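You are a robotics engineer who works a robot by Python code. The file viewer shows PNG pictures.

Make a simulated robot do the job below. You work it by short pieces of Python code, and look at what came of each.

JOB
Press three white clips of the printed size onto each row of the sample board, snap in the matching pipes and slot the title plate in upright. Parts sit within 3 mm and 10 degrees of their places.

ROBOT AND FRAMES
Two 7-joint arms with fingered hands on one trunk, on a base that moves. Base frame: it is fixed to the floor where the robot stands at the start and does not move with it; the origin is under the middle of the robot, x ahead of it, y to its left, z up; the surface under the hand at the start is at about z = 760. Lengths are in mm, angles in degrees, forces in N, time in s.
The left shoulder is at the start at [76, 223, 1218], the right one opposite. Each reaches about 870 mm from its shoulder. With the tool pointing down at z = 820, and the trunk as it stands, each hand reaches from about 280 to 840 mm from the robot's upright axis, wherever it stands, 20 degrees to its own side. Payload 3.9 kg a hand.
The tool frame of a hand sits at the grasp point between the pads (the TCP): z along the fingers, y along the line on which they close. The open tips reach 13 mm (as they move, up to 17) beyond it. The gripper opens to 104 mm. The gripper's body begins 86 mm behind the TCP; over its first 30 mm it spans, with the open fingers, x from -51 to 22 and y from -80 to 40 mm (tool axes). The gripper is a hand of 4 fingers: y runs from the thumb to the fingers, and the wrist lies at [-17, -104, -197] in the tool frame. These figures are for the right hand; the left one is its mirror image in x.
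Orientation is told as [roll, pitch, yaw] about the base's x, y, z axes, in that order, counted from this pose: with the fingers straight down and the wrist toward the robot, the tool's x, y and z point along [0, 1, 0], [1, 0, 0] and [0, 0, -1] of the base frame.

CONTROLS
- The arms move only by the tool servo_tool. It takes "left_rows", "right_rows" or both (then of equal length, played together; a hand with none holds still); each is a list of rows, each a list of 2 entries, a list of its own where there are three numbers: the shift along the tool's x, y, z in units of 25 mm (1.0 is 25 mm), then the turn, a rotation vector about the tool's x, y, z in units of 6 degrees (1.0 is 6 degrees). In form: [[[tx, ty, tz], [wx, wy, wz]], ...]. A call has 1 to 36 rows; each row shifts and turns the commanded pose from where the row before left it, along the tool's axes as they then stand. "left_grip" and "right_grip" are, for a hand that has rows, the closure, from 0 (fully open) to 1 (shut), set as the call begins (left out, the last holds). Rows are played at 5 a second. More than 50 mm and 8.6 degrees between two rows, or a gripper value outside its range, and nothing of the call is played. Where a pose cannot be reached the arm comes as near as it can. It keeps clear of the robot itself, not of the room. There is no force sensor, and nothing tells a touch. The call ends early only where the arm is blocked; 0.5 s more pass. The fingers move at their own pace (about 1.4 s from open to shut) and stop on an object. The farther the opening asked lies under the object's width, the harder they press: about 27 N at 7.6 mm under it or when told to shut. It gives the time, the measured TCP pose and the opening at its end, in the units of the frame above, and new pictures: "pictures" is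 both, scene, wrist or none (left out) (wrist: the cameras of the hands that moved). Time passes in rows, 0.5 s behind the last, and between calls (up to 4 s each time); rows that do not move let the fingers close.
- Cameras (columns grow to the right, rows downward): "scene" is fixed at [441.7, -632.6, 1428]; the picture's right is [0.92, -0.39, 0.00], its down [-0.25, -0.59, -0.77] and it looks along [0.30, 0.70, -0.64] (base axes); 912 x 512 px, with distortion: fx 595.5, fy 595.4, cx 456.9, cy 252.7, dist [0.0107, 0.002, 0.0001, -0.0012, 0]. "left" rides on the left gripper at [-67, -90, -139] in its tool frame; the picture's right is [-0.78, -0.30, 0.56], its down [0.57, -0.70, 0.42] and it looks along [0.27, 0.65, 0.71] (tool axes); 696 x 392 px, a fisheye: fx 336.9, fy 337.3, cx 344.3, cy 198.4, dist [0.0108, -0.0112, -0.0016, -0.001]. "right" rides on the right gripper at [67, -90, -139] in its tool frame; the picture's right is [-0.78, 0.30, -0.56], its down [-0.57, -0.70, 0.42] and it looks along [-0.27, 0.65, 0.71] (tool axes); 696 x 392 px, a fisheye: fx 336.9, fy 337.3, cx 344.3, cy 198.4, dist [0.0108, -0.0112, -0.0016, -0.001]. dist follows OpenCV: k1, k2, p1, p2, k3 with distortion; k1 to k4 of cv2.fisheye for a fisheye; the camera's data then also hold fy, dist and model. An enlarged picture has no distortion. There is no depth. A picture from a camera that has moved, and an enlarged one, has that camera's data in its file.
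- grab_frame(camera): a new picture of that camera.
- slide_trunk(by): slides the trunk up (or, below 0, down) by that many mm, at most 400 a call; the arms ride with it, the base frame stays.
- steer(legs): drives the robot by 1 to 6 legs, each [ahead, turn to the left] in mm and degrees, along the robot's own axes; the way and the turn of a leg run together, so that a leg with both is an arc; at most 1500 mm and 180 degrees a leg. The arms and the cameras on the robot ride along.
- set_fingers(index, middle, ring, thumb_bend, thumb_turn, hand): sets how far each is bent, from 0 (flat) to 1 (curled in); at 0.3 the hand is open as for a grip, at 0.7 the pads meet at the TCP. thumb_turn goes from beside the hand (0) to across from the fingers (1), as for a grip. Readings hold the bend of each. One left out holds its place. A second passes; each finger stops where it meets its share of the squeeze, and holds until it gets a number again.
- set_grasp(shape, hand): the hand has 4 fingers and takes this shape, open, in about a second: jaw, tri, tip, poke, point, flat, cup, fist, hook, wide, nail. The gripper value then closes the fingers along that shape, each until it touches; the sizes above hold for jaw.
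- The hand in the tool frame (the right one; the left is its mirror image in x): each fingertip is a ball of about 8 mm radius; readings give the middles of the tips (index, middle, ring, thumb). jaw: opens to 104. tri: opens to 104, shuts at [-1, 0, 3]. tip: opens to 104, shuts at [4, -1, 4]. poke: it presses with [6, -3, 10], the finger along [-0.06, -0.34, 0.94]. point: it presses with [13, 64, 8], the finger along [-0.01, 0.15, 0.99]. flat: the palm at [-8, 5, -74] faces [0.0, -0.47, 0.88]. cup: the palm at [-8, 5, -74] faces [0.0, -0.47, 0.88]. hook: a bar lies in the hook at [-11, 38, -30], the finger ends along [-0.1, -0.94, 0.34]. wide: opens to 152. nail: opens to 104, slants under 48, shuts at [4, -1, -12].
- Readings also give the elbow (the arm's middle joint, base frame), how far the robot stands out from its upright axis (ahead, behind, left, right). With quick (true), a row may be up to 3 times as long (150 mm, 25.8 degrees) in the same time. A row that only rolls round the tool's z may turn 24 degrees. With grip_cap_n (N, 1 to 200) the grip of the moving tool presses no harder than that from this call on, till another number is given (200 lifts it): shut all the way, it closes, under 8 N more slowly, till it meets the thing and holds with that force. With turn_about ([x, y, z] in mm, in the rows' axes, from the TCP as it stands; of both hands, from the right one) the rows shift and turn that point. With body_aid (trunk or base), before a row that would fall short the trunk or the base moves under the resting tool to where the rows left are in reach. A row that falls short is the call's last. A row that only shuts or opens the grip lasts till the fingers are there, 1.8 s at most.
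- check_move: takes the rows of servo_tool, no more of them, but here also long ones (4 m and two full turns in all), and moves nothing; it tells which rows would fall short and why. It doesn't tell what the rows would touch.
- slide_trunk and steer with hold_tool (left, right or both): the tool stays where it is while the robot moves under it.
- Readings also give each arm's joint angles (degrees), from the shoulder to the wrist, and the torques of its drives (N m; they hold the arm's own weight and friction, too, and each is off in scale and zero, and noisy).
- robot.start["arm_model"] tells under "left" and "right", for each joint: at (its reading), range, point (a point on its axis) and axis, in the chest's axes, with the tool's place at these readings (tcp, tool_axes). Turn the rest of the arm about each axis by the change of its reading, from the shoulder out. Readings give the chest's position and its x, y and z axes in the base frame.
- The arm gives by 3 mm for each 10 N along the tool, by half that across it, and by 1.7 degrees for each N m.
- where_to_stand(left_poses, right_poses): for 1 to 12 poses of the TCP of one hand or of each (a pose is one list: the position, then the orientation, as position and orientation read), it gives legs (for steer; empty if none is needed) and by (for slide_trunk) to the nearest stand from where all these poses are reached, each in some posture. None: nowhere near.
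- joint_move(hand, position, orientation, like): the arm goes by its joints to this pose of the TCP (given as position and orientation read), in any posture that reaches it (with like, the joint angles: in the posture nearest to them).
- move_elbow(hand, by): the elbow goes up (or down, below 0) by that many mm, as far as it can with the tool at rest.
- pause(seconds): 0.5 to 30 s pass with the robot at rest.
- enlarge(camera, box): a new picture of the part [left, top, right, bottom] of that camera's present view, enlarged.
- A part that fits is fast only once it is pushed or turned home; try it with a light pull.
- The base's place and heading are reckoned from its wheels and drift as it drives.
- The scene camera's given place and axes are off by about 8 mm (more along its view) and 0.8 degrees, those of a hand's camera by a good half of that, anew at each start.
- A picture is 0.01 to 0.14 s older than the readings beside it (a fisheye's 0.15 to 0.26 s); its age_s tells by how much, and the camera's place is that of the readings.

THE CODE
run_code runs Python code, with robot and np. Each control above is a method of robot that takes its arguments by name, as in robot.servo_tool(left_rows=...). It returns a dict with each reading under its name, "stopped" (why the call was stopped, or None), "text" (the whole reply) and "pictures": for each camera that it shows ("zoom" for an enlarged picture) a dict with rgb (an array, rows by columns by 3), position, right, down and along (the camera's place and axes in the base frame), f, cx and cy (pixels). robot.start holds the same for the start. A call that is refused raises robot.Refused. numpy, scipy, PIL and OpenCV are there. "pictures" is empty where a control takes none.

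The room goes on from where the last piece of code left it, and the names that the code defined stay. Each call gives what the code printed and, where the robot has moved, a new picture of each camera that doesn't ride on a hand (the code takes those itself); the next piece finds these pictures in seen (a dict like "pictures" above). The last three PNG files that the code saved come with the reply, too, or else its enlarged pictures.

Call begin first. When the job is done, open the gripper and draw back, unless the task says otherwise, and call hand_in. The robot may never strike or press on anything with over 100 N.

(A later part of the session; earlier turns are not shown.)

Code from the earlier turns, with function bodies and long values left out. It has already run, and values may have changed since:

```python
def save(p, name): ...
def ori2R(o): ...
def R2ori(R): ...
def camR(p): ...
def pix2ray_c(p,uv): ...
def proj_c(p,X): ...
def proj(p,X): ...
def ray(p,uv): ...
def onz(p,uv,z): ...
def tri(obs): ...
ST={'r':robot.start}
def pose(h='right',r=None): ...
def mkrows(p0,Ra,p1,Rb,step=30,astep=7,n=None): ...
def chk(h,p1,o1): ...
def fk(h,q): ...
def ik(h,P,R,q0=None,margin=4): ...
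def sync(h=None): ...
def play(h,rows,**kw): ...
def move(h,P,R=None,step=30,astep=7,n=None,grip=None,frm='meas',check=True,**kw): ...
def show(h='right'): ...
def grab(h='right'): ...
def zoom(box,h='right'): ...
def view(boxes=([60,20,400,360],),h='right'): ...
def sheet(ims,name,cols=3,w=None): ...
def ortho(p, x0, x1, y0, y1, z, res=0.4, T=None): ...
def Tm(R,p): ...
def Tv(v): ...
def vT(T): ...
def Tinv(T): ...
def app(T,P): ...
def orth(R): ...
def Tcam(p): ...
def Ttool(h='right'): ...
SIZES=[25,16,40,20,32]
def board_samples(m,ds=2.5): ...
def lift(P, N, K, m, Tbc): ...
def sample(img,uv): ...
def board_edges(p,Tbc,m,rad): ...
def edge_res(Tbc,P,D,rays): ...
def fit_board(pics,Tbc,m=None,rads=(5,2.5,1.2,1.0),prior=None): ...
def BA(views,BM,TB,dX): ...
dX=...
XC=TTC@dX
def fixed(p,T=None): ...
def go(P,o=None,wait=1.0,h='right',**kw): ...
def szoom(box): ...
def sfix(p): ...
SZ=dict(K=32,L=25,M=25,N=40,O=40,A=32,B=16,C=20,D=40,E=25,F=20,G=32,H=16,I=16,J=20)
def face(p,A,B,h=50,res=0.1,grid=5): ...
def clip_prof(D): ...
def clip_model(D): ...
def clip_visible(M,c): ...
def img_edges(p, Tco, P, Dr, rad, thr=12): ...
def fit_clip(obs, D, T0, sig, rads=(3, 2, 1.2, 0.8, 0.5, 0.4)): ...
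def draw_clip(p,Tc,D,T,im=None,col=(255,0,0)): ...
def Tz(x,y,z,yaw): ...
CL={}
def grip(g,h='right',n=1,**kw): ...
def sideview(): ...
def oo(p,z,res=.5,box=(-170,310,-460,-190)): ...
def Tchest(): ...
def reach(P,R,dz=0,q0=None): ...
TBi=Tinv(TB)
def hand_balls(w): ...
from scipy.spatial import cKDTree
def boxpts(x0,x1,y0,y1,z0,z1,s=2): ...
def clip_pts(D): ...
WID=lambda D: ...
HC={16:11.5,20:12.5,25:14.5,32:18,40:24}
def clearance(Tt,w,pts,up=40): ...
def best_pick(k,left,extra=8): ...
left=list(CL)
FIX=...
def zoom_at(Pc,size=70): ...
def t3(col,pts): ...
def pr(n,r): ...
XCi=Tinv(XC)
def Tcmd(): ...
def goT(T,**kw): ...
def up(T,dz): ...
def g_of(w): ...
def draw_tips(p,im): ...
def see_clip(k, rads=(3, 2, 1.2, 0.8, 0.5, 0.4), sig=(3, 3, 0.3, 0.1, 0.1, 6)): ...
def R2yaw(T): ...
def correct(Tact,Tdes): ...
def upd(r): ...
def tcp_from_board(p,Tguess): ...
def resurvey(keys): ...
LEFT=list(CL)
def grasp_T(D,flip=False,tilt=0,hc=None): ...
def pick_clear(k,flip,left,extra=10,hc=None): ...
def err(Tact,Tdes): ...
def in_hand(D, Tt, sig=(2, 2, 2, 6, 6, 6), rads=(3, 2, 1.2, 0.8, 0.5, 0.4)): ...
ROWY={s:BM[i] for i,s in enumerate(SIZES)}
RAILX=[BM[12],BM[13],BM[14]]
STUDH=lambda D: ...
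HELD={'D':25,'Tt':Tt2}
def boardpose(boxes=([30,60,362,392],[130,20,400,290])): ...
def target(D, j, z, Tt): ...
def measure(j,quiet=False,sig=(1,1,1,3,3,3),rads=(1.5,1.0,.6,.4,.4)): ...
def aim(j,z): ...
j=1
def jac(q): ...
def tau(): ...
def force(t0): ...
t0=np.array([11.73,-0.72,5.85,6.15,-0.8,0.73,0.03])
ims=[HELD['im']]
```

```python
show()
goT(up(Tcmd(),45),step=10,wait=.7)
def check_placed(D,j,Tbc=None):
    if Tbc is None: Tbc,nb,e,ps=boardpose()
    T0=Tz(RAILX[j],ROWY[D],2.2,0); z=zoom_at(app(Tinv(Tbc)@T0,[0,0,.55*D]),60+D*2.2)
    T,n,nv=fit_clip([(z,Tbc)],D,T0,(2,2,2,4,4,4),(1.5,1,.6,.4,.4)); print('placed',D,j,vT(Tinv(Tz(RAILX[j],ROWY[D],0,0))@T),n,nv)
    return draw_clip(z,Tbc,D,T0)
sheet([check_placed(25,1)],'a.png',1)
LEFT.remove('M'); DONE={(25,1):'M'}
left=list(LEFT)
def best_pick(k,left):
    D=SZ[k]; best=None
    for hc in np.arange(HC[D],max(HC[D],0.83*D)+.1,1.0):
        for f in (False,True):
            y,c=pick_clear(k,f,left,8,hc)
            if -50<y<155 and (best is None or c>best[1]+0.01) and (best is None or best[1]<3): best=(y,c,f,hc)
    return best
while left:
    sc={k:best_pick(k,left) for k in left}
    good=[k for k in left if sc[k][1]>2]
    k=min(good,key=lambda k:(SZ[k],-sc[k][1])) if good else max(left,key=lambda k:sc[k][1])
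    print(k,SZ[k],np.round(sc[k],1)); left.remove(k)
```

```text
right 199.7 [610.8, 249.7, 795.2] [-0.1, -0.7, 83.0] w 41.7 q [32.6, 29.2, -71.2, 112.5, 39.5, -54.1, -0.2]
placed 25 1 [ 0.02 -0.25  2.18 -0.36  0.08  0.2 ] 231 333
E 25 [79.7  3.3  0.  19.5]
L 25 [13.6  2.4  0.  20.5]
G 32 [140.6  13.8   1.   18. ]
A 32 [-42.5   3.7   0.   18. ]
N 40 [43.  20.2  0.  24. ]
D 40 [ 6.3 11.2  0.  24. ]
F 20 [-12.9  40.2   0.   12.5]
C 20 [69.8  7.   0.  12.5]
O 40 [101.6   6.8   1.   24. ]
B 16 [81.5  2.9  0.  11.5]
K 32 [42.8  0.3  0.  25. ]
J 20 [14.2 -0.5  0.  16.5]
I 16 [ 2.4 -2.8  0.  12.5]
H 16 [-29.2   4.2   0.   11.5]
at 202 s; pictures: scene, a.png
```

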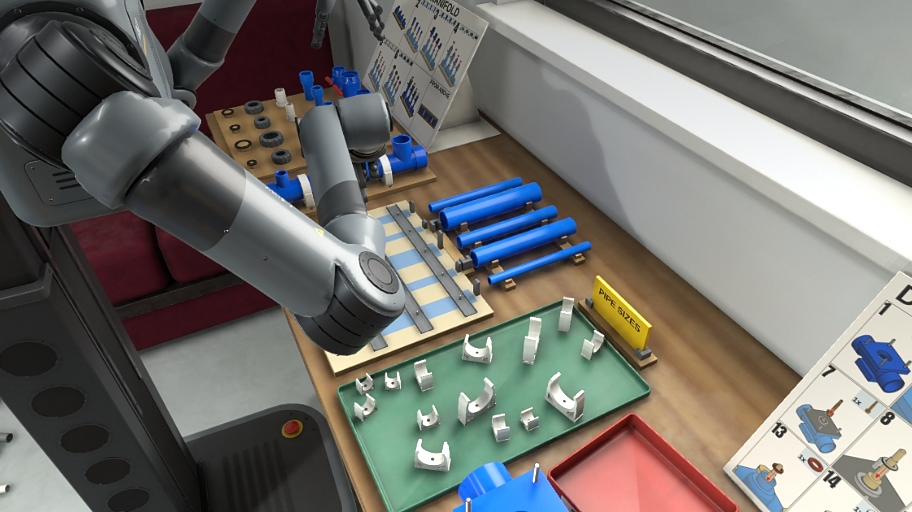

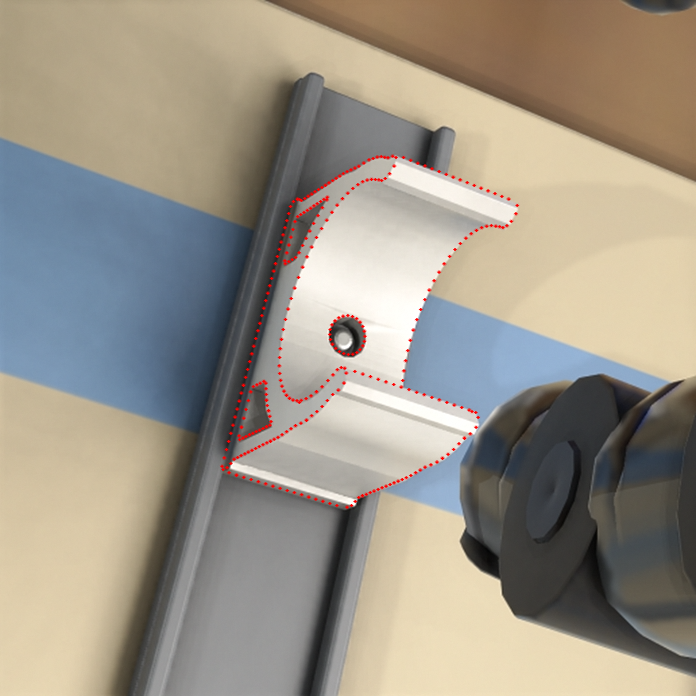

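```python
BFIX=np.vstack([boxpts(s*101.6,s*108,ROWY[D_]-5,ROWY[D_]+5,0,.9*D_+.4) if s>0 else boxpts(-108,-101.6,ROWY[D_]-5,ROWY[D_]+5,0,.9*D_+.4) for D_ in SIZES for s in (1,-1)]+[boxpts(110.6,129,44,58.5,0,18.5),boxpts(110.6,129,-74.5,-59.5,0,18.5)])
def place_clear(D,j,present,extra,hc=None):
    pts=np.vstack([BFIX]+[app(Tz(RAILX[jj],ROWY[DD],2,0),clip_pts(DD)) for DD,jj in present if (DD,jj)!=(D,j)])
    Tt=Tz(RAILX[j],ROWY[D],1,0)@grasp_T(D,False,hc=hc); assert Tt[1,1]>0
    return round(float(clearance(Tt,WID(D)+extra,pts,60)),1)
allp=[(D_,j_) for D_ in SIZES for j_ in range(3)]
for D_ in SIZES: print(D_,[place_clear(D_,j_,allp,8) for j_ in range(3)],'without 40',[place_clear(D_,j_,[a_ for a_ in allp if a_[0]!=40],8) for j_ in range(3)],'40 on the near rail only',[place_clear(D_,j_,[a_ for a_ in allp if a_[0]!=40 or a_[1]==0],8) for j_ in range(3)])
for k in ('F','C','B','H','I','J','K','L'):
    print(k,[(rm,np.round(best_pick(k,[x for x in LEFT if x not in rm]),1).tolist()) for rm in ('','E','EA','EGD','EGO','EGDO')])
```

```text
25 [8.5, 8.5, 8.5] without 40 [8.5, 8.5, 8.5] 40 on the near rail only [8.5, 8.5, 8.5]
16 [0.3, 0.3, 0.3] without 40 [2.7, 2.7, 2.7] 40 on the near rail only [0.3, 2.7, 2.7]
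40 [10.2, 10.2, 10.2] without 40 [10.2, 10.2, 10.2] 40 on the near rail only [10.2, 10.2, 10.2]
20 [1.3, 1.3, 1.3] without 40 [2.6, 2.6, 2.6] 40 on the near rail only [1.3, 2.6, 2.6]
32 [8.4, 8.4, 8.4] without 40 [8.4, 8.4, 8.4] 40 on the near rail only [8.4, 8.4, 8.4]
F [('', [-12.9, -0.8, 0.0, 16.5]), ('E', [-12.9, -0.8, 0.0, 16.5]), ('EA', [-12.9, -0.8, 0.0, 16.5]), ('EGD', [-12.9, 40.2, 0.0, 12.5]), ('EGO', [-12.9, -0.8, 0.0, 16.5]), ('EGDO', [-12.9, 40.2, 0.0, 12.5])]
C [('', [69.8, -6.6, 0.0, 16.5]), ('E', [69.8, -6.6, 0.0, 16.5]), ('EA', [69.8, -6.6, 0.0, 16.5]), ('EGD', [69.8, 7.0, 0.0, 12.5]), ('EGO', [69.8, -6.6, 0.0, 16.5]), ('EGDO', [69.8, 7.0, 0.0, 12.5])]
B [('', [81.5, -4.0, 0.0, 12.5]), ('E', [81.5, -4.0, 0.0, 12.5]), ('EA', [81.5, -4.0, 0.0, 12.5]), ('EGD', [81.5, -4.0, 0.0, 12.5]), ('EGO', [81.5, 2.9, 0.0, 11.5]), ('EGDO', [81.5, 2.9, 0.0, 11.5])]
H [('', [-29.2, -5.6, 0.0, 12.5]), ('E', [-29.2, -5.6, 0.0, 12.5]), ('EA', [-29.2, -5.6, 0.0, 12.5]), ('EGD', [-29.2, -5.6, 0.0, 12.5]), ('EGO', [-29.2, -5.6, 0.0, 12.5]), ('EGDO', [-29.2, -5.6, 0.0, 12.5])]
I [('', [2.4, -2.8, 0.0, 12.5]), ('E', [2.4, -2.8, 0.0, 12.5]), ('EA', [2.4, -2.8, 0.0, 12.5]), ('EGD', [2.4, -2.8, 0.0, 12.5]), ('EGO', [2.4, -2.8, 0.0, 12.5]), ('EGDO', [2.4, -2.8, 0.0, 12.5])]
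J [('', [14.2, -0.5, 0.0, 16.5]), ('E', [14.2, -0.5, 0.0, 16.5]), ('EA', [14.2, -0.5, 0.0, 16.5]), ('EGD', [14.2, -0.5, 0.0, 16.5]), ('EGO', [14.2, -0.5, 0.0, 16.5]), ('EGDO', [14.2, -0.5, 0.0, 16.5])]
K [('', [42.8, 0.3, 0.0, 25.0]), ('E', [42.8, 0.3, 0.0, 25.0]), ('EA', [42.8, 0.3, 0.0, 25.0]), ('EGD', [42.8, 0.3, 0.0, 25.0]), ('EGO', [42.8, 0.3, 0.0, 25.0]), ('EGDO', [42.8, 0.3, 0.0, 25.0])]
L [('', [13.6, 2.4, 0.0, 20.5]), ('E', [13.6, 2.4, 0.0, 20.5]), ('EA', [13.6, 2.4, 0.0, 20.5]), ('EGD', [13.6, 2.4, 0.0, 20.5]), ('EGO', [13.6, 2.4, 0.0, 20.5]), ('EGDO', [13.6, 2.4, 0.0, 20.5])]
at 202 s; pictures: none, as the robot has not moved
```

```python
ZT=868
def travel(T,z=ZT,grip=None,step=30):
    C=Tcmd()
    if C[2,3]<z-1: C[2,3]=z; goT(C,wait=0,step=15)
    T=T.copy(); T[2,3]=z; goT(T,wait=0,step=step,grip=grip)
def pick(k,G,extra=8,cap=15):
    D=SZ[k]; hv=1.21*D-G[2,3]+3.3+15; Tg=CL[k]@G; ims=[]
    travel(Tg,grip=g_of(WID(D)+extra)); goT(up(Tg,hv),step=15,wait=.8)
    T,Tact,im=see_clip(k); ims.append(im); PK['ims']=ims
    if PK['n']<0.4*PK['nv']: raise RuntimeError('clip not where expected')
    CL[k]=T; Tg=T@G
    for it in range(2):
        e=err(Tact,up(Tg,hv))
        if np.hypot(*e[:2])<1.5 and abs(e[5])<2: break
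        goT(correct(Tact,up(Tg,hv)),step=10,wait=.6); T,Tact,im=see_clip(k); CL[k]=T; Tg=T@G
    goT(correct(Tact,Tg),step=6,wait=.6)
    T,Tact,im=see_clip(k); ims.append(im); e=err(Tact,T@G); print('  at grasp',e)
    if PK['n']<0.3*PK['nv'] or np.linalg.norm(e[:3])>4: raise RuntimeError('bad grasp pose')
    if np.linalg.norm(e[:3])>1.6:
        goT(correct(Tact,T@G),step=6,wait=.6); T,Tact,im=see_clip(k); print('  at grasp',err(Tact,T@G))
    CL[k]=T; Tt0=Tinv(Tact)@T
    grip(1.0,grip_cap_n=cap); upd(robot.pause(seconds=.5))
    goT(up(Tcmd(),45),step=10,wait=.5)
    Tt,n,nv,im=in_hand(D,Tt0); ims.append(im); print('  in hand',vT(Tinv(Tt0)@Tt),n,nv,'w',ST['r']['right_gripper_width'])
    HELD.update(D=D,Tt=Tt,k=k)
    if n<0.45*nv: raise RuntimeError('poor fit in hand')
PK={}
def see_clip(k,rads=(3,2,1.2,.8,.5,.4),sig=(3,3,.3,.1,.1,6)):
    D=SZ[k]; Tc=Ttool()@XC
    z=zoom_at(app(Tinv(Tc),app(CL[k],[0,0,.55*D])),60+D*2.6); Tc=Tcam(z)@dX
    T,n,nv=fit_clip([(z,Tc)],D,Tz(CL[k][0,3],CL[k][1,3],763.5,R2yaw(CL[k])),sig,rads); PK.update(n=n,nv=nv)
    print(k,'seen',(T[:3,3]-CL[k][:3,3]),round(R2yaw(T)-R2yaw(CL[k]),1),'inliers',n,nv)
    return T,Tc@XCi,draw_tips(z,draw_clip(z,Tc,D,T))
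def place(j,extra=8):
    D=HELD['D']; ims=PK.setdefault('ims',[]); h=STUDH(D)
    travel(aim(j,0)); goT(aim(j,h+12),step=15,wait=.8)
    d=measure(j,sig=(1.5,1.5,1.5,4,4,4),rads=(2,1.2,.8,.5,.4))
    for it in range(6):
        if HELD['n']<0.4*HELD['nv']: ims.append(HELD['im']); raise RuntimeError('poor fit')
        goT(correct(HELD['Tact'],aim(j,h+2.5)),step=5,wait=.6); d=measure(j)
        if np.hypot(*d[:2])<0.65 and abs(d[3:]).max()<1.6: break
    else: raise RuntimeError('no alignment')
    t0=tau(); HELD['t0']=t0
    goT(up(Tcmd(),-(d[2]-(h-2.5))),step=1.5,wait=.5); d=measure(j); F=force(t0); print('   F',F)
    if np.hypot(*d[:2])>1.2 or abs(d[3:5]).max()>5: ims.append(HELD['im']); raise RuntimeError('not entering')
    press(j,extra)
def press(j,extra=8):
    D=HELD['D']; ims=PK['ims']; t0=HELD['t0']; d=HELD['d']
    goT(up(Tcmd(),-(d[2]-2.2)-5.5),step=1.5,wait=.5); d=measure(j); F=force(t0); print('   F',F)
    if F[2]<11:
        goT(up(Tcmd(),-(13-F[2])*.55),step=1.5,wait=.5); d=measure(j); F=force(t0); print('   F',F)
    ims.append(HELD['im'])
    if d[2]>3.2 or np.hypot(*d[:2])>1.2: raise RuntimeError('not home')
    z0=d[2]; dz=(F[2]+4)*.55
    goT(up(Tcmd(),dz),step=2,wait=.5); d=measure(j,quiet=True); F=force(t0); print('   pull',F,'rise',round(d[2]-z0,2)); back=2.2
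    if F[2]>-3 and d[2]-z0<.7:
        goT(up(Tcmd(),(F[2]+4.5)*.55),step=2,wait=.5); d=measure(j,quiet=True); F=force(t0); print('   pull',F,'rise',round(d[2]-z0,2))
    if d[2]-z0>.7: raise RuntimeError('came up in the pull')
    goT(up(Tcmd(),-(3-F[2])*.55),step=2,wait=0)
    grip(g_of(WID(D)+extra)); goT(up(Tcmd(),45),step=8,wait=.6)
    ims.append(check_placed(D,j)); DONE[(D,j)]=HELD['k']; LEFT.remove(HELD['k'])
def job(k,j,G,extra=8):
    try:
        pick(k,G,extra); place(j)
    finally:
        sheet(PK['ims'][-6:],'a.png',3,520); show()
goT(up(Tcmd(),30),wait=0)
r=upd(robot.slide_trunk(by=70)); upd(robot.pause(seconds=.5)); sync(); print(r['chest position'],r['stopped']); show()
job('E',0,grasp_T(25,False,hc=19.5))
```

```text
[239.4, 130.6, 1286.0] None
right 204.4 [609.9, 251.5, 939.9] [-0.1, -0.7, 83.0] w 41.8 q [37.0, 30.7, -66.7, 121.2, 43.8, -62.6, 4.2]
E seen [-0.07 -0.85  0.32] 0.0 inliers 235 331
E seen [0.04 0.26 0.  ] 0.0 inliers 252 332
E seen [ 0.55 -0.86 -0.  ] 0.1 inliers 213 329
  at grasp [ 0.2   1.23 -0.96 -0.02  0.21 -0.23]
  in hand [-0.71 -2.15  1.8  -1.05 -0.25  1.1 ] 246 329 w 24.8
clip vs stud [ 1.72 -1.31 18.32 -0.23  0.07  1.09] | slip [ 0.37 -0.18 -0.28 -0.23 -0.1   1.11] | in 256/329 b 117 0.29 | tool-cmd [ 1.51 -1.01 -0.64]
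clip vs stud [-0.66  0.25 10.32 -0.05  0.61 -0.13] | slip [ 0.01 -0.02 -0.   -0.04  0.03  0.02] | in 260/329 b 114 0.27 | tool-cmd [ 1.04 -0.78 -0.09]
clip vs stud [-0.15  0.23  9.19  0.02  0.04 -0.05] | slip [-0.05 -0.12  0.03 -0.11  0.15  0.09] | in 263/329 b 98 0.28 | tool-cmd [ 0.87 -0.5  -0.65]
clip vs stud [-0.32 -0.03  3.95  0.3  -0.8  -1.13] | slip [-0.01  0.18 -0.16  0.28 -0.91 -1.1 ] | in 219/329 b 94 0.28 | tool-cmd [ 0.77 -0.95 -1.27]
   F [ 0.56  1.57 -1.44]
clip vs stud [-0.08 -0.27  2.57 -0.05  0.45 -1.07] | slip [-0.45 -0.48  0.68 -0.46  1.33  0.03] | in 213/328 b 88 0.32 | tool-cmd [ 1.44 -0.7   3.94]
   F [ 0.08 -0.81  6.3 ]
clip vs stud [-0.11 -0.29  2.58 -0.03  0.42 -1.05] | slip [ 0.17 -0.55  0.69 -0.1   0.1   0.06] | in 210/328 b 89 0.29 | tool-cmd [ 1.15 -0.24  6.97]
   F [ 1.59 -1.83 12.94]
   pull [ 0.58  1.45 -0.92] rise 0.29
   pull [ 2.59  2.05 -6.62] rise 0.29
placed 25 0 [ 0.17 -0.23  2.19 -0.29  0.22 -1.13] 238 333
right 236.6 [532.2, 241.8, 840.1] [-0.2, -1.5, 82.4] w 39.4 q [17.1, 29.0, -73.5, 118.4, 23.6, -55.1, 0.2]
at 237 s; pictures: scene, a.png
```

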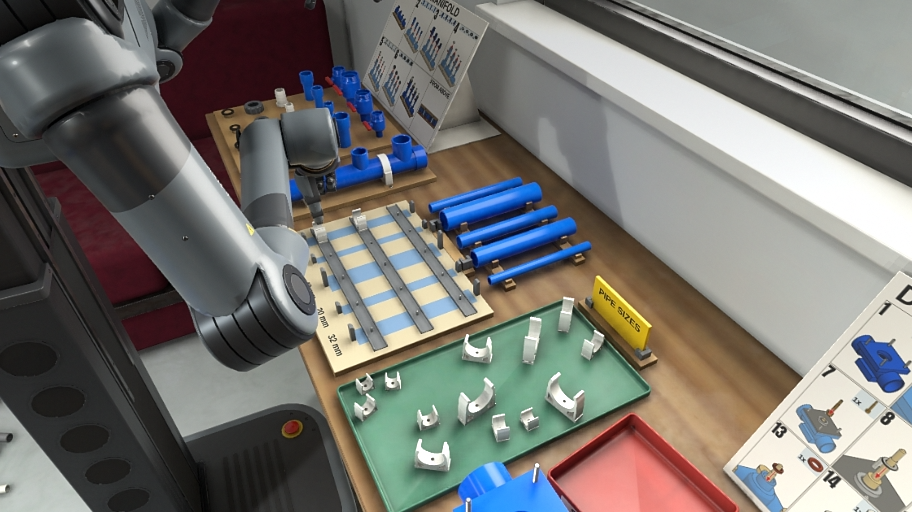

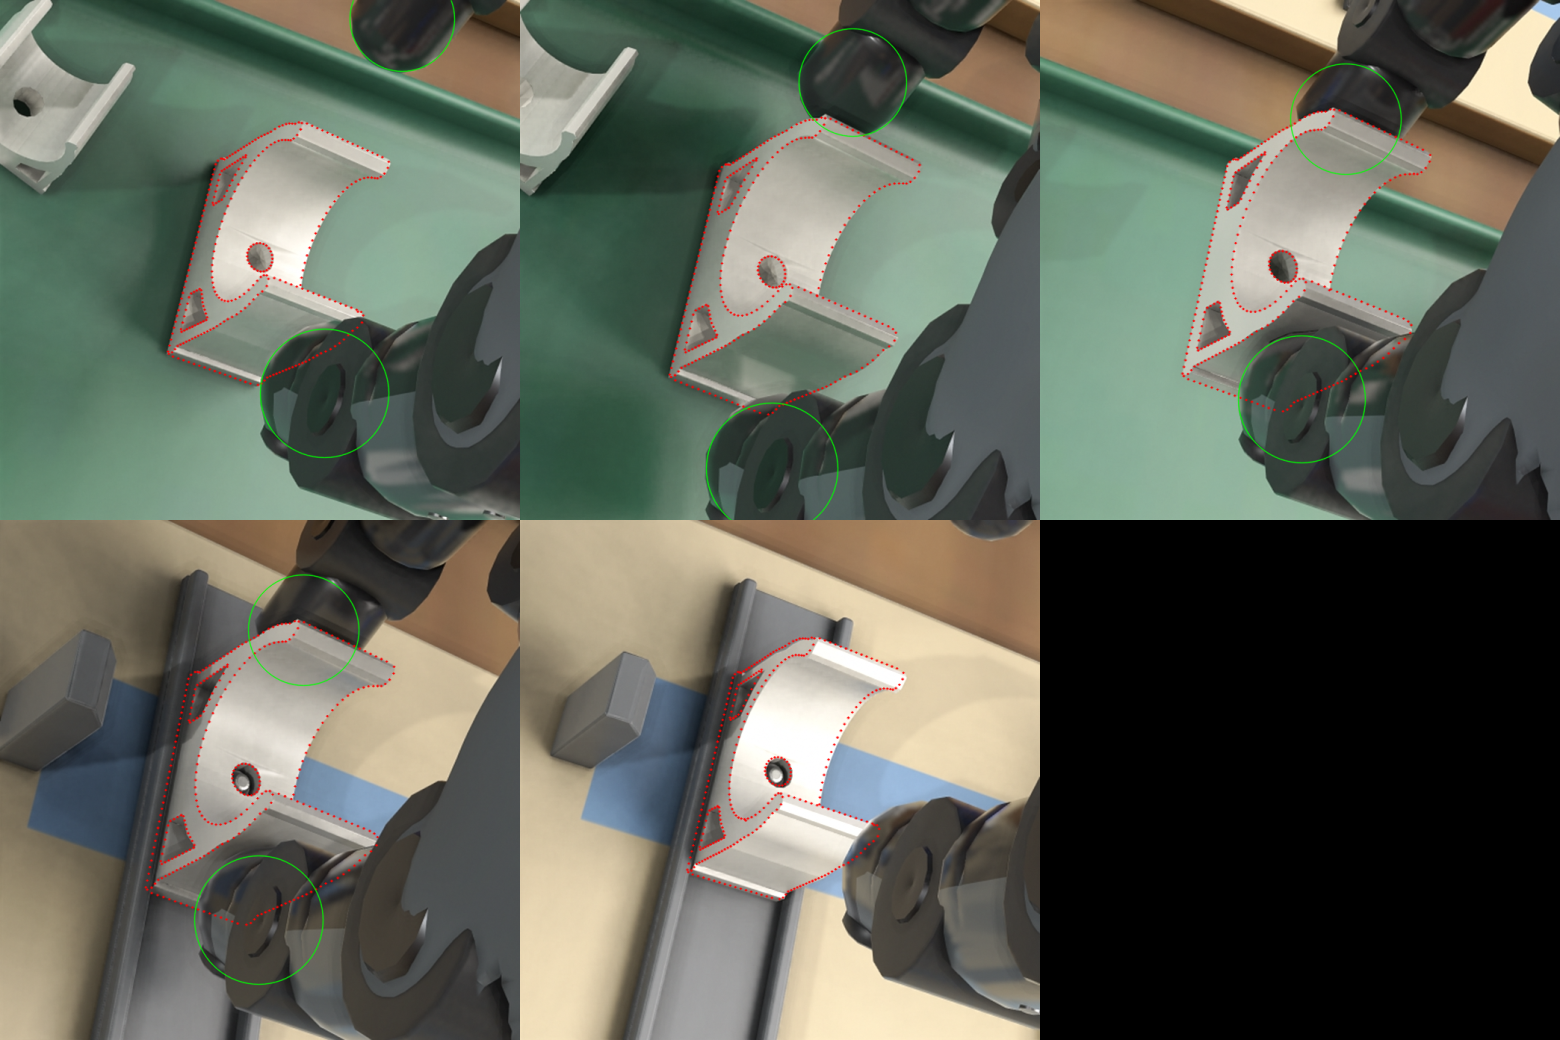

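```python
job('L',2,grasp_T(25,False,hc=20.5),extra=7)
```

```text
L seen [ 0.82 -3.02  0.36] 0.1 inliers 202 331
L seen [-0.    0.36 -0.03] -0.1 inliers 258 331
L seen [-1.04 -0.5   0.04] 0.1 inliers 226 329
  at grasp [-0.41 -0.47  1.28  0.27  0.07  0.05]
  in hand [ 2.35  0.99 -0.15 -6.07 -4.38  2.33] 84 321 w 28.9
right 250.1 [843.2, -176.4, 831.4] [-0.2, 0.0, 13.6] w 28.9 q [14.5, 49.3, -33.0, 90.2, 38.2, -42.8, 19.3]
Traceback (most recent call last):
  File "code46", line 1, in <module>
    job('L',2,grasp_T(25,False,hc=20.5),extra=7)
    ~~~^^^^^^^^^^^^^^^^^^^^^^^^^^^^^^^^^^^^^^^^^
  File "code45", line 65, in job
    pick(k,G,extra); place(j)
    ~~~~^^^^^^^^^^^
  File "code45", line 27, in pick
    if n<0.45*nv: raise RuntimeError('poor fit in hand')
                  ^^^^^^^^^^^^^^^^^^^^^^^^^^^^^^^^^^^^^^
RuntimeError: poor fit in hand
at 250 s; pictures: scene, a.png
```

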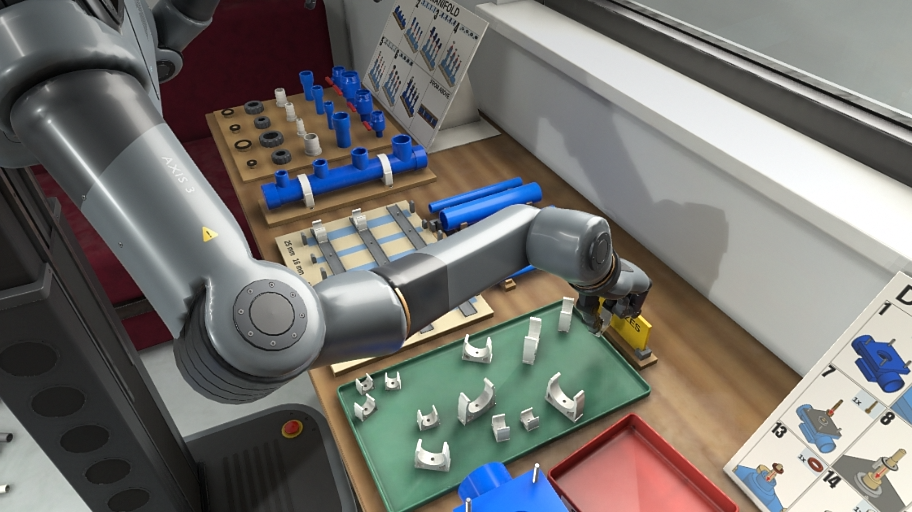

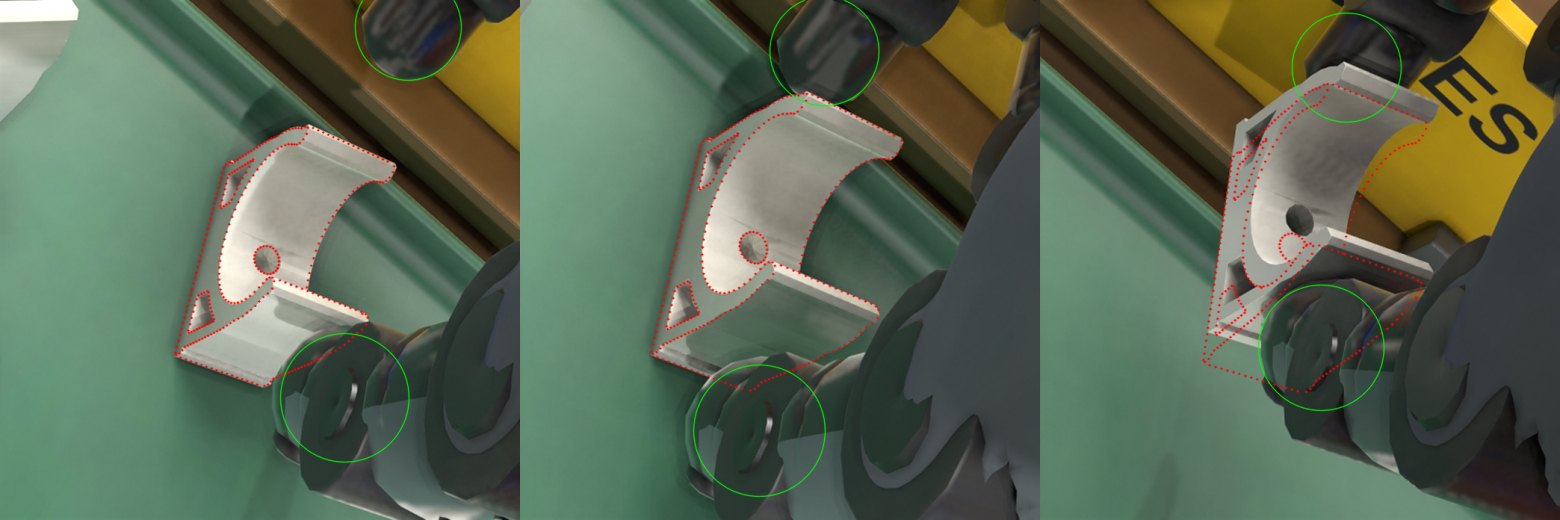

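```python
def in_hand(D,Tt,sig=(2,2,2,6,6,6),rads=(3,2,1.2,.8,.5,.4),multi=True):
    z=zoom_at(app(XCi@Tt,[0,0,.55*D]),60+D*2.6)
    T,n,nv=fit_clip([(z,XC)],D,Tt,sig,rads)
    if multi and n<0.55*nv:
        for v in ([0,3,0,0,0,0],[0,-3,0,0,0,0],[3,0,0,0,0,0],[-3,0,0,0,0,0],[0,6,0,0,0,0],[0,-6,0,0,0,0],[0,0,3,0,0,0],[0,0,-3,0,0,0],[0,0,0,0,0,10],[0,0,0,0,0,-10],[-3,0,0,0,10,0],[3,0,0,0,-10,0]):
            T2,n2,nv2=fit_clip([(z,XC)],D,Tt@Tv(np.array(v,float)),(3,3,3,8,8,8),(3,2,1.2,.8,.5,.4))
            if n2/nv2>n/nv: T,n,nv=T2,n2,nv2
            if n>0.62*nv: break
    return T,n,nv,draw_tips(z,draw_clip(z,XC,D,T))
Tt0=Tinv(grasp_T(25,False,hc=20.5))
Tt,n,nv,im=in_hand(25,Tt0); print(vT(Tinv(Tt0)@Tt),n,nv, ST['r']['right_fingertips']); HELD['Tt']=Tt
sheet([im],'a.png',1)
```

```text
[ 1.32  4.76  2.21 -2.49 -0.04  4.07] 260 328 [[9.7, 25.3, 4.0], [-10.8, -3.0, -57.1], [-30.3, -4.5, -65.1], [-0.5, -16.0, 1.7]]
at 250 s; pictures: a.png
```

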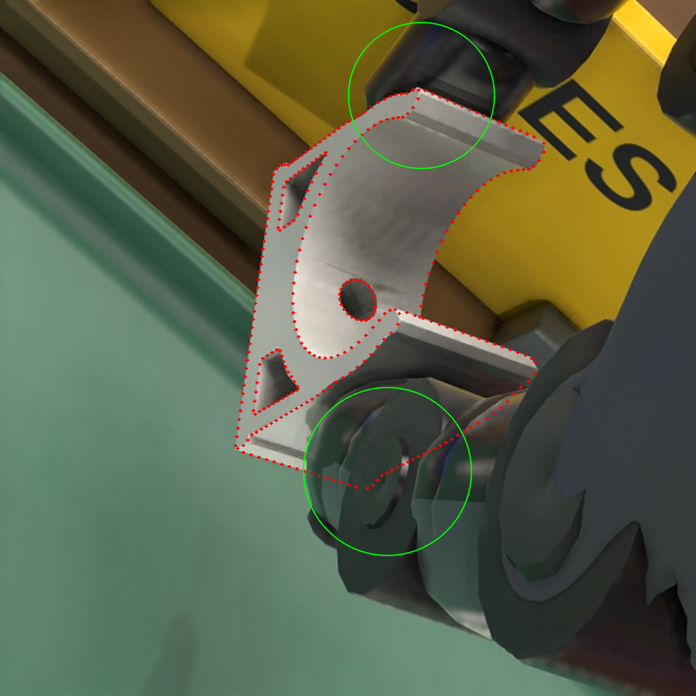

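```python
def release(extra=8):
    D=HELD['D']; c=app(HELD['Tt'],[0,0,.6*D]); off=c[1]+0.4     # along the tool's y
    grip(g_of(WID(D)+max(extra,2*abs(off)+3)))
    if abs(off)>1.5: goT(Tcmd()@Tv([off*.19,off,0,0,0,0]),step=5,wait=0)
def press(j,extra=8):
    D=HELD['D']; ims=PK['ims']; t0=HELD['t0']; d=HELD['d']
    goT(up(Tcmd(),-(d[2]-2.2)-7),step=1.5,wait=.5); d=measure(j); F=force(t0); print('   F',F)
    if F[2]<11:
        goT(up(Tcmd(),-(13-F[2])*.55),step=1.5,wait=.5); d=measure(j,quiet=True); F=force(t0); print('   F',F,d)
    ims.append(HELD['im'])
    if d[2]>3.2 or np.hypot(*d[:2])>1.2: raise RuntimeError('not home')
    z0=d[2]; dz=(F[2]+4)*.6
    goT(up(Tcmd(),dz),step=2,wait=.5); d=measure(j,quiet=True); F=force(t0); print('   pull',F,'rise',round(d[2]-z0,2))
    if F[2]>-3 and d[2]-z0<.7:
        goT(up(Tcmd(),(F[2]+4.5)*.55),step=2,wait=.5); d=measure(j,quiet=True); F=force(t0); print('   pull',F,'rise',round(d[2]-z0,2))
    if d[2]-z0>.7: raise RuntimeError('came up in the pull')
    goT(up(Tcmd(),-(3-F[2])*.55),step=2,wait=0)
    release(extra); goT(up(Tcmd(),45),step=8,wait=.6)
    ims.append(check_placed(D,j)); DONE[(D,j)]=HELD['k']; LEFT.remove(HELD['k'])
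PK['ims']=[]
try: place(2)
finally: sheet(PK['ims'][-6:],'a.png',3,520); show()
```

```text
clip vs stud [-0.23 -1.38 17.59  0.54  0.52 -1.69] | slip [-0.67 -0.24 -0.24  0.78  0.39 -1.57] | in 273/328 b 442 0.33 | tool-cmd [ 0.56 -1.02 -1.37]
clip vs stud [-0.37  0.16 10.83  0.16 -0.14  0.14] | slip [-0.01 -0.03  0.03 -0.03  0.04 -0.02] | in 263/328 b 432 0.33 | tool-cmd [ 0.15 -0.92 -0.3 ]
clip vs stud [-0.73  0.03  5.35  0.09 -1.11  0.15] | slip [ 0.36 -0.03 -0.04 -0.07 -0.96  0.01] | in 253/328 b 434 0.34 | tool-cmd [-0.57 -1.08  0.36]
   F [ 0.31 -0.15 -0.43]
clip vs stud [-0.47 -0.31  2.44 -0.16 -0.07  1.47] | slip [-0.4  -1.55  1.69 -0.38  1.27  1.29] | in 214/328 b 425 0.35 | tool-cmd [-0.05  0.13  5.93]
   F [-1.25 -3.59 13.55]
   pull [-1.01 -1.31 -5.33] rise 0.46
placed 25 2 [-0.18 -0.35  2.44 -0.27  0.04  1.57] 236 333
right 269.0 [683.0, 253.5, 839.1] [-0.3, -2.2, 82.0] w 42.6 q [35.0, 23.7, -65.6, 97.2, 48.9, -49.9, -12.6]
at 269 s; pictures: scene, a.png
```

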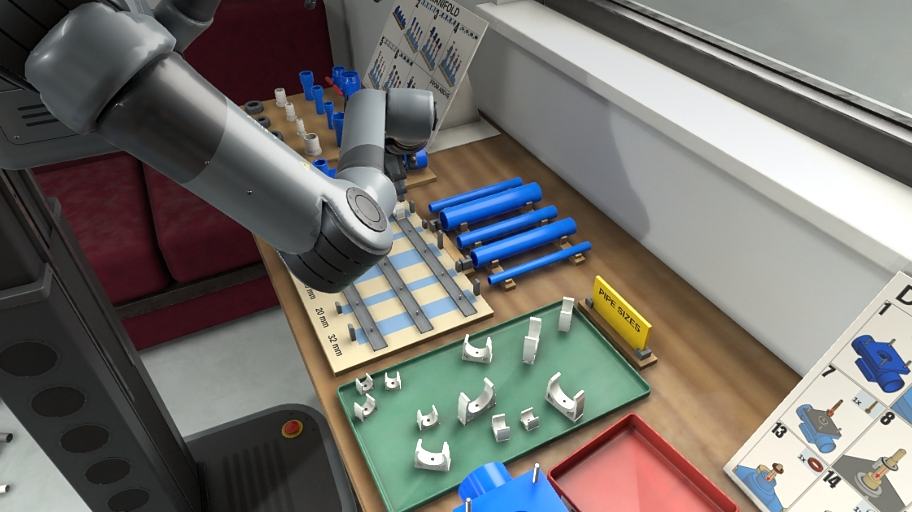

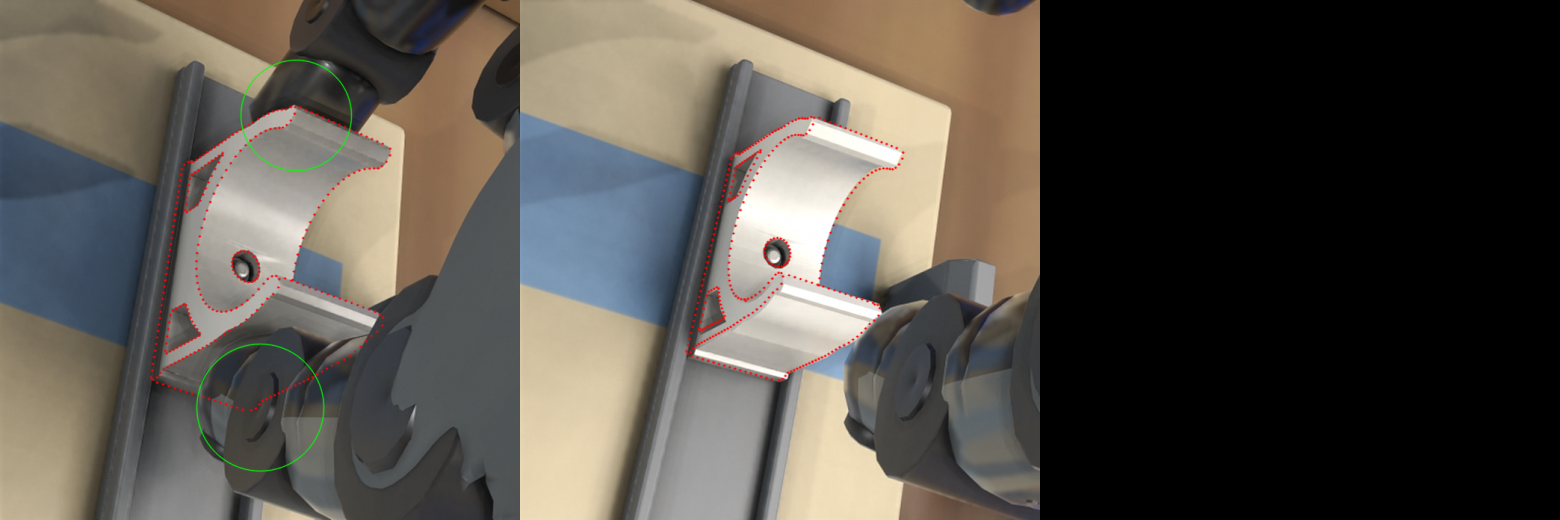

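```python
import itertools
def G_of(D,flip,hc,dx=0,dy=0,yaw=0,tilt=0,roll=0):
    return Tv([dx,dy,hc,roll,tilt,yaw])@Tv([0,0,-hc,0,0,0])@grasp_T(D,flip,hc=hc)
def search(k,left,extra=7,want=2.0,hmax=0.85,top=4):
    D=SZ[k]; pts=np.vstack([FIX]+[app(CL[j],clip_pts(SZ[j])) for j in left if j!=k]); pts=pts[np.linalg.norm(pts-CL[k][:3,3],axis=1)<200]
    kd=cKDTree(pts); B=hand_balls(WID(D)+extra); B=B[B[:,2]>-60]; out=[]
    for f in (False,True):
        y=R2ori((CL[k]@grasp_T(D,f))[:3,:3])[2]
        if not -50<y<155: continue
        for hc,dx,dy,yaw,tilt,roll in itertools.product(np.linspace(HC[D],hmax*D,3),(-3,0,3),(-1.5,0,1.5),(-6,0,6),(-15,0,15),(-10,0,10)):
            Tt=CL[k]@G_of(D,f,hc,dx,dy,yaw,tilt,roll); Q=app(Tt,B[:,:3])
            c=min((kd.query(Q+[0,0,dz])[0]-B[:,3]).min() for dz in (0,6,14,24))
            cost=(hc-HC[D])/D*3+abs(dx)/3*.7+abs(dy)*.2+abs(yaw)/6*.6+abs(tilt)/15*.4+abs(roll)/10*.8+max(0,want-c)*1.0
            out.append((round(cost,2),round(c,1),f,round(hc,1),dx,dy,yaw,tilt,roll))
    return sorted(out)[:top]
for k in 'JIHK':
    print(k); 
    for o in search(k,LEFT): print('  ',[float(x) for x in o])
```

```text
J
   [1.15, 2.0, 0.0, 14.8, 0.0, 0.0, 0.0, 0.0, -10.0]
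   [1.44, 2.0, 0.0, 14.8, 0.0, -1.5, 0.0, 0.0, -10.0]
   [1.48, 3.8, 0.0, 17.0, 0.0, 0.0, 0.0, 0.0, -10.0]
   [1.54, 2.2, 0.0, 14.8, 0.0, 0.0, 0.0, 15.0, -10.0]
I
   [2.66, 0.5, 0.0, 13.6, 0.0, 0.0, 0.0, 0.0, 10.0]
   [2.77, 0.7, 0.0, 13.6, 0.0, -1.5, 0.0, 0.0, 10.0]
   [2.81, 1.4, 0.0, 13.6, 3.0, -1.5, 0.0, 0.0, 10.0]
   [2.91, 0.7, 0.0, 13.6, 0.0, 0.0, 0.0, 15.0, 10.0]
H
   [3.29, 1.7, 1.0, 12.6, -3.0, 1.5, -6.0, -15.0, -10.0]
   [3.36, 1.4, 1.0, 13.6, -3.0, 1.5, -6.0, 0.0, -10.0]
   [3.37, 1.2, 1.0, 12.6, -3.0, 1.5, -6.0, 0.0, -10.0]
   [3.39, 1.4, 1.0, 11.5, -3.0, 1.5, -6.0, -15.0, -10.0]
K
   [0.8, 5.6, 0.0, 18.0, 0.0, 0.0, 0.0, 0.0, 10.0]
   [0.83, 5.4, 0.0, 22.6, 0.0, 0.0, 0.0, -15.0, 0.0]
   [0.89, 1.8, 0.0, 18.0, -3.0, 0.0, 0.0, 0.0, 0.0]
   [1.0, 2.8, 0.0, 18.0, -3.0, -1.5, 0.0, 0.0, 0.0]
at 269 s; pictures: none, as the robot has not moved
```

```python
try: pick('J',G_of(20,False,15.3,0,0,0,0,-10),extra=7)
finally: sheet(PK['ims'][-6:],'a.png',3,520); show()
print(vT(HELD['Tt']), R2ori(aim(0,0)[:3,:3]), ST['r']['right_fingertips'])
```

```text
J seen [ 0.87 -2.58  0.1 ] 0.2 inliers 159 357
J seen [-0.53  0.03  0.07] -0.1 inliers 207 362
J seen [-1.12 -0.17 -0.1 ] 0.1 inliers 182 348
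  at grasp [-0.15  0.26  0.09  0.03  0.17 -0.08]
  in hand [ 0.18 -1.25  0.76 -3.96 -0.58  2.48] 204 314 w 20.0
right 282.3 [506.5, -151.8, 826.6] [-2.1, 9.7, 14.4] w 20.0 q [-45.6, 65.8, -23.3, 135.4, 1.7, -40.6, 44.5]
[  4.55   0.9   17.75  21.47 178.37  -9.31] [-0.62  5.92 81.02] [[7.7, 16.3, 3.9], [-10.9, -3.3, -56.7], [-29.9, -3.9, -65.1], [0.1, -19.2, 2.9]]
at 282 s; pictures: scene, a.png
```

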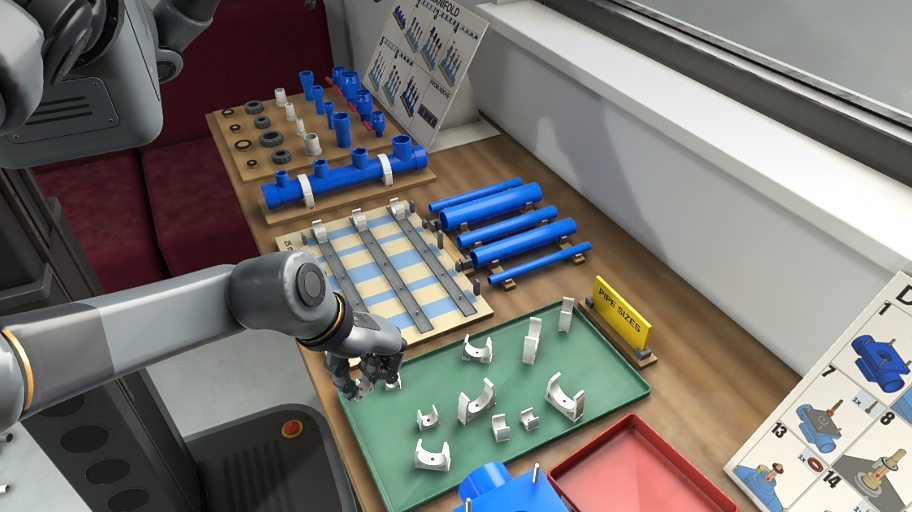

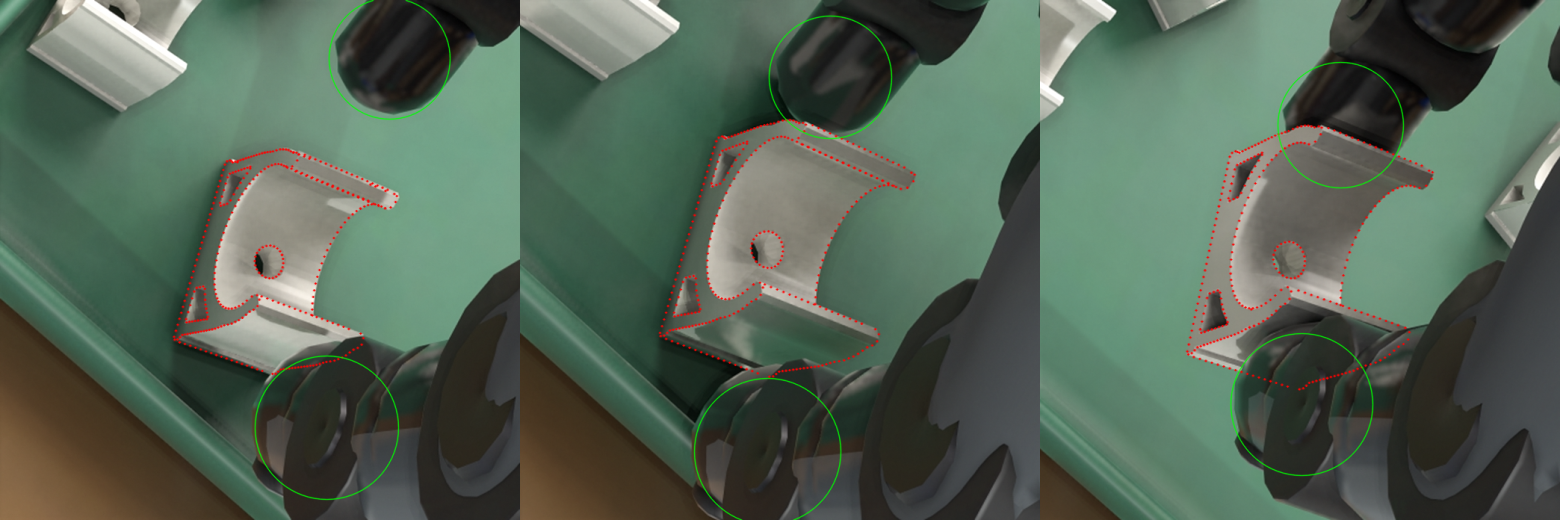

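```python
PK['ims']=[]
try: place(0)
finally: sheet(PK['ims'][-6:],'a.png',3,520); show()
for k in 'IH':
    print(k); 
    for o in search(k,LEFT): print('  ',[float(x) for x in o])
print([float(x) for x in search('I',[x for x in LEFT if x!='H'])[0]])
```

```text
clip vs stud [ 0.17  0.39 20.02 -0.4   0.34  1.26] | slip [ 0.31 -0.25 -0.05 -0.44  0.55  1.46] | in 262/314 b 366 0.21 | tool-cmd [-0.25  0.59  1.66]
clip vs stud [-0.34 -0.7   7.38  0.06  0.25 -1.32] | slip [-0.31  0.09 -0.05  0.04 -0.01 -1.22] | in 255/314 b 313 0.24 | tool-cmd [-0.13 -0.2   0.13]
clip vs stud [-0.23 -0.72  8.79  0.09  0.22  0.14] | slip [-0.01  0.01 -0.02  0.01 -0.02 -0.06] | in 250/314 b 301 0.25 | tool-cmd [-0.22 -0.95 -0.01]
clip vs stud [ 0.55 -0.18  8.64 -0.2  -0.24  0.12] | slip [ 0.   -0.01 -0.   -0.02 -0.   -0.  ] | in 251/314 b 298 0.22 | tool-cmd [ 0.26 -1.02 -0.27]
clip vs stud [-0.36  0.15  4.84 -0.57 -1.27  0.23] | slip [ 0.26 -0.26  0.01 -0.34 -1.07  0.09] | in 228/314 b 277 0.24 | tool-cmd [-0.94 -0.51  0.62]
   F [ 0.4  -0.91  0.45]
clip vs stud [ 0.18  0.01  2.08 -0.25  0.1   0.17] | slip [-0.48 -0.81  1.44  0.11  1.47 -0.13] | in 192/314 b 265 0.23 | tool-cmd [0.01 0.17 6.08]
   F [-1.8  -1.69 13.51]
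   pull [-0.16  1.17 -4.17] rise 0.73
right 297.2 [549.9, 48.0, 794.7] [-1.3, 5.6, 80.9] w 18.7 q [15.7, 60.7, -72.7, 126.7, 34.1, -40.4, -7.0]
Traceback (most recent call last):
  File "code51", line 3, in <module>
    try: place(0)
         ~~~~~^^^
  File "code45", line 47, in place
    press(j,extra)
    ~~~~~^^^^^^^^^
  File "code48", line 17, in press
    if d[2]-z0>.7: raise RuntimeError('came up in the pull')
                   ^^^^^^^^^^^^^^^^^^^^^^^^^^^^^^^^^^^^^^^^^
RuntimeError: came up in the pull
at 297 s; pictures: scene, a.png
```

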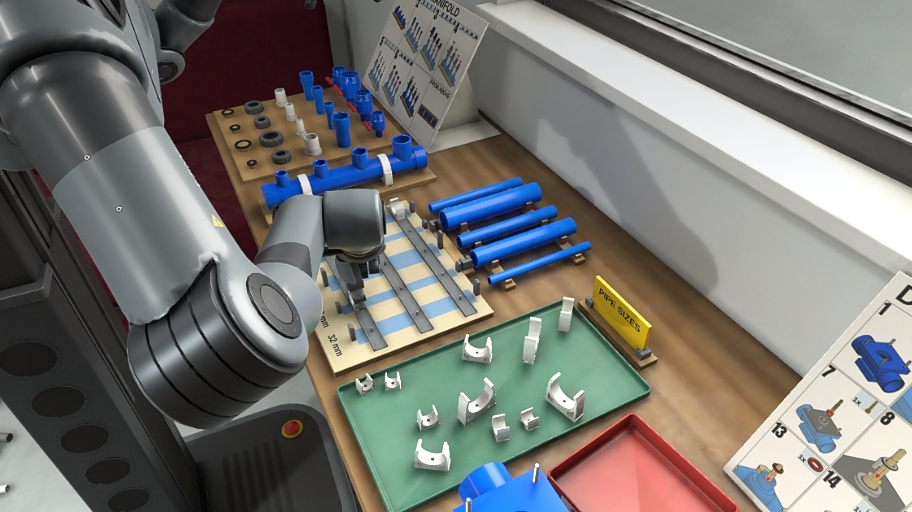

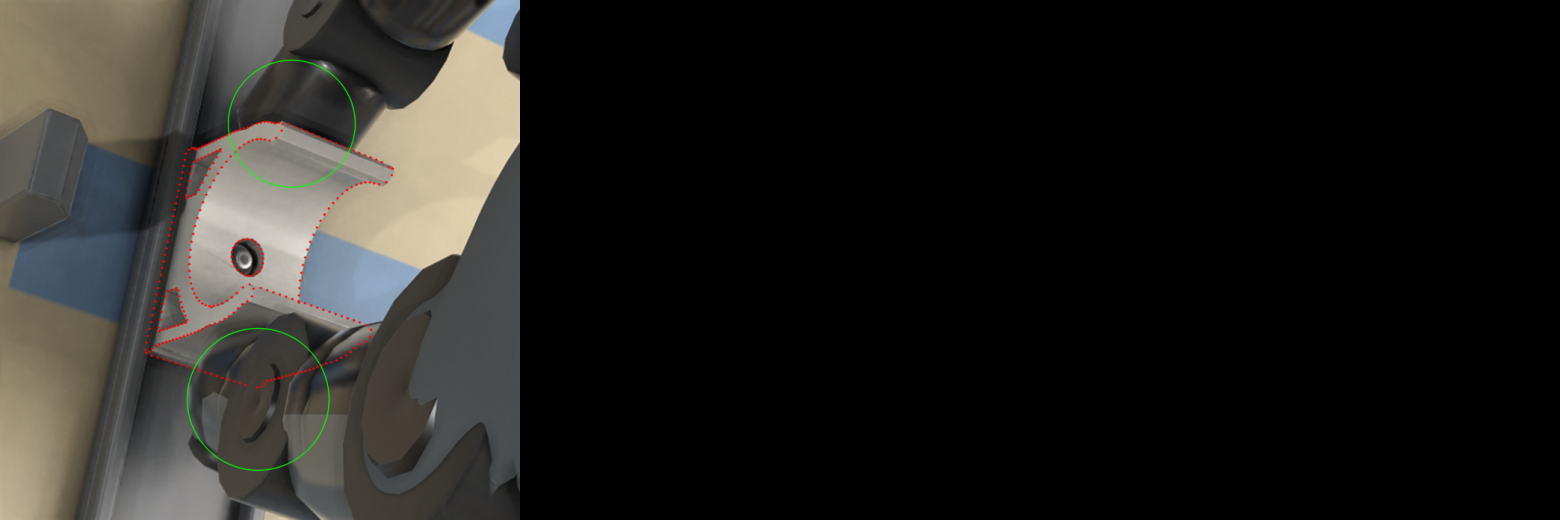

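```python
def zfix():
    d=HELD['d']; Tbc=TBi@HELD['Tact']@XC; r=HELD['Tbk'][:3,3]-Tbc[:3,3]; r/=np.linalg.norm(r)
    return d[2]-r[2]*(d[:2]@r[:2])/(r[:2]@r[:2])
j=0; print(HELD['d'],zfix())
goT(up(Tcmd(),1.5),step=2,wait=.5); d=measure(0); print(zfix(),force(HELD['t0']))
sheet([HELD['im']],'a.png',1)
```

```text
[-0.26 -0.27  2.81 -0.33 -0.02 -0.04] 2.2089048466361096
clip vs stud [-0.23 -0.3   2.91 -0.19 -0.09 -0.05] | slip [-0.05  0.38 -0.54  0.1  -0.07 -0.02] | in 196/314 b 298 0.28 | tool-cmd [-0.16 -1.16 -3.14]
2.3193052587658656 [-0.32  2.03 -8.68]
at 298 s; pictures: scene, a.png
```

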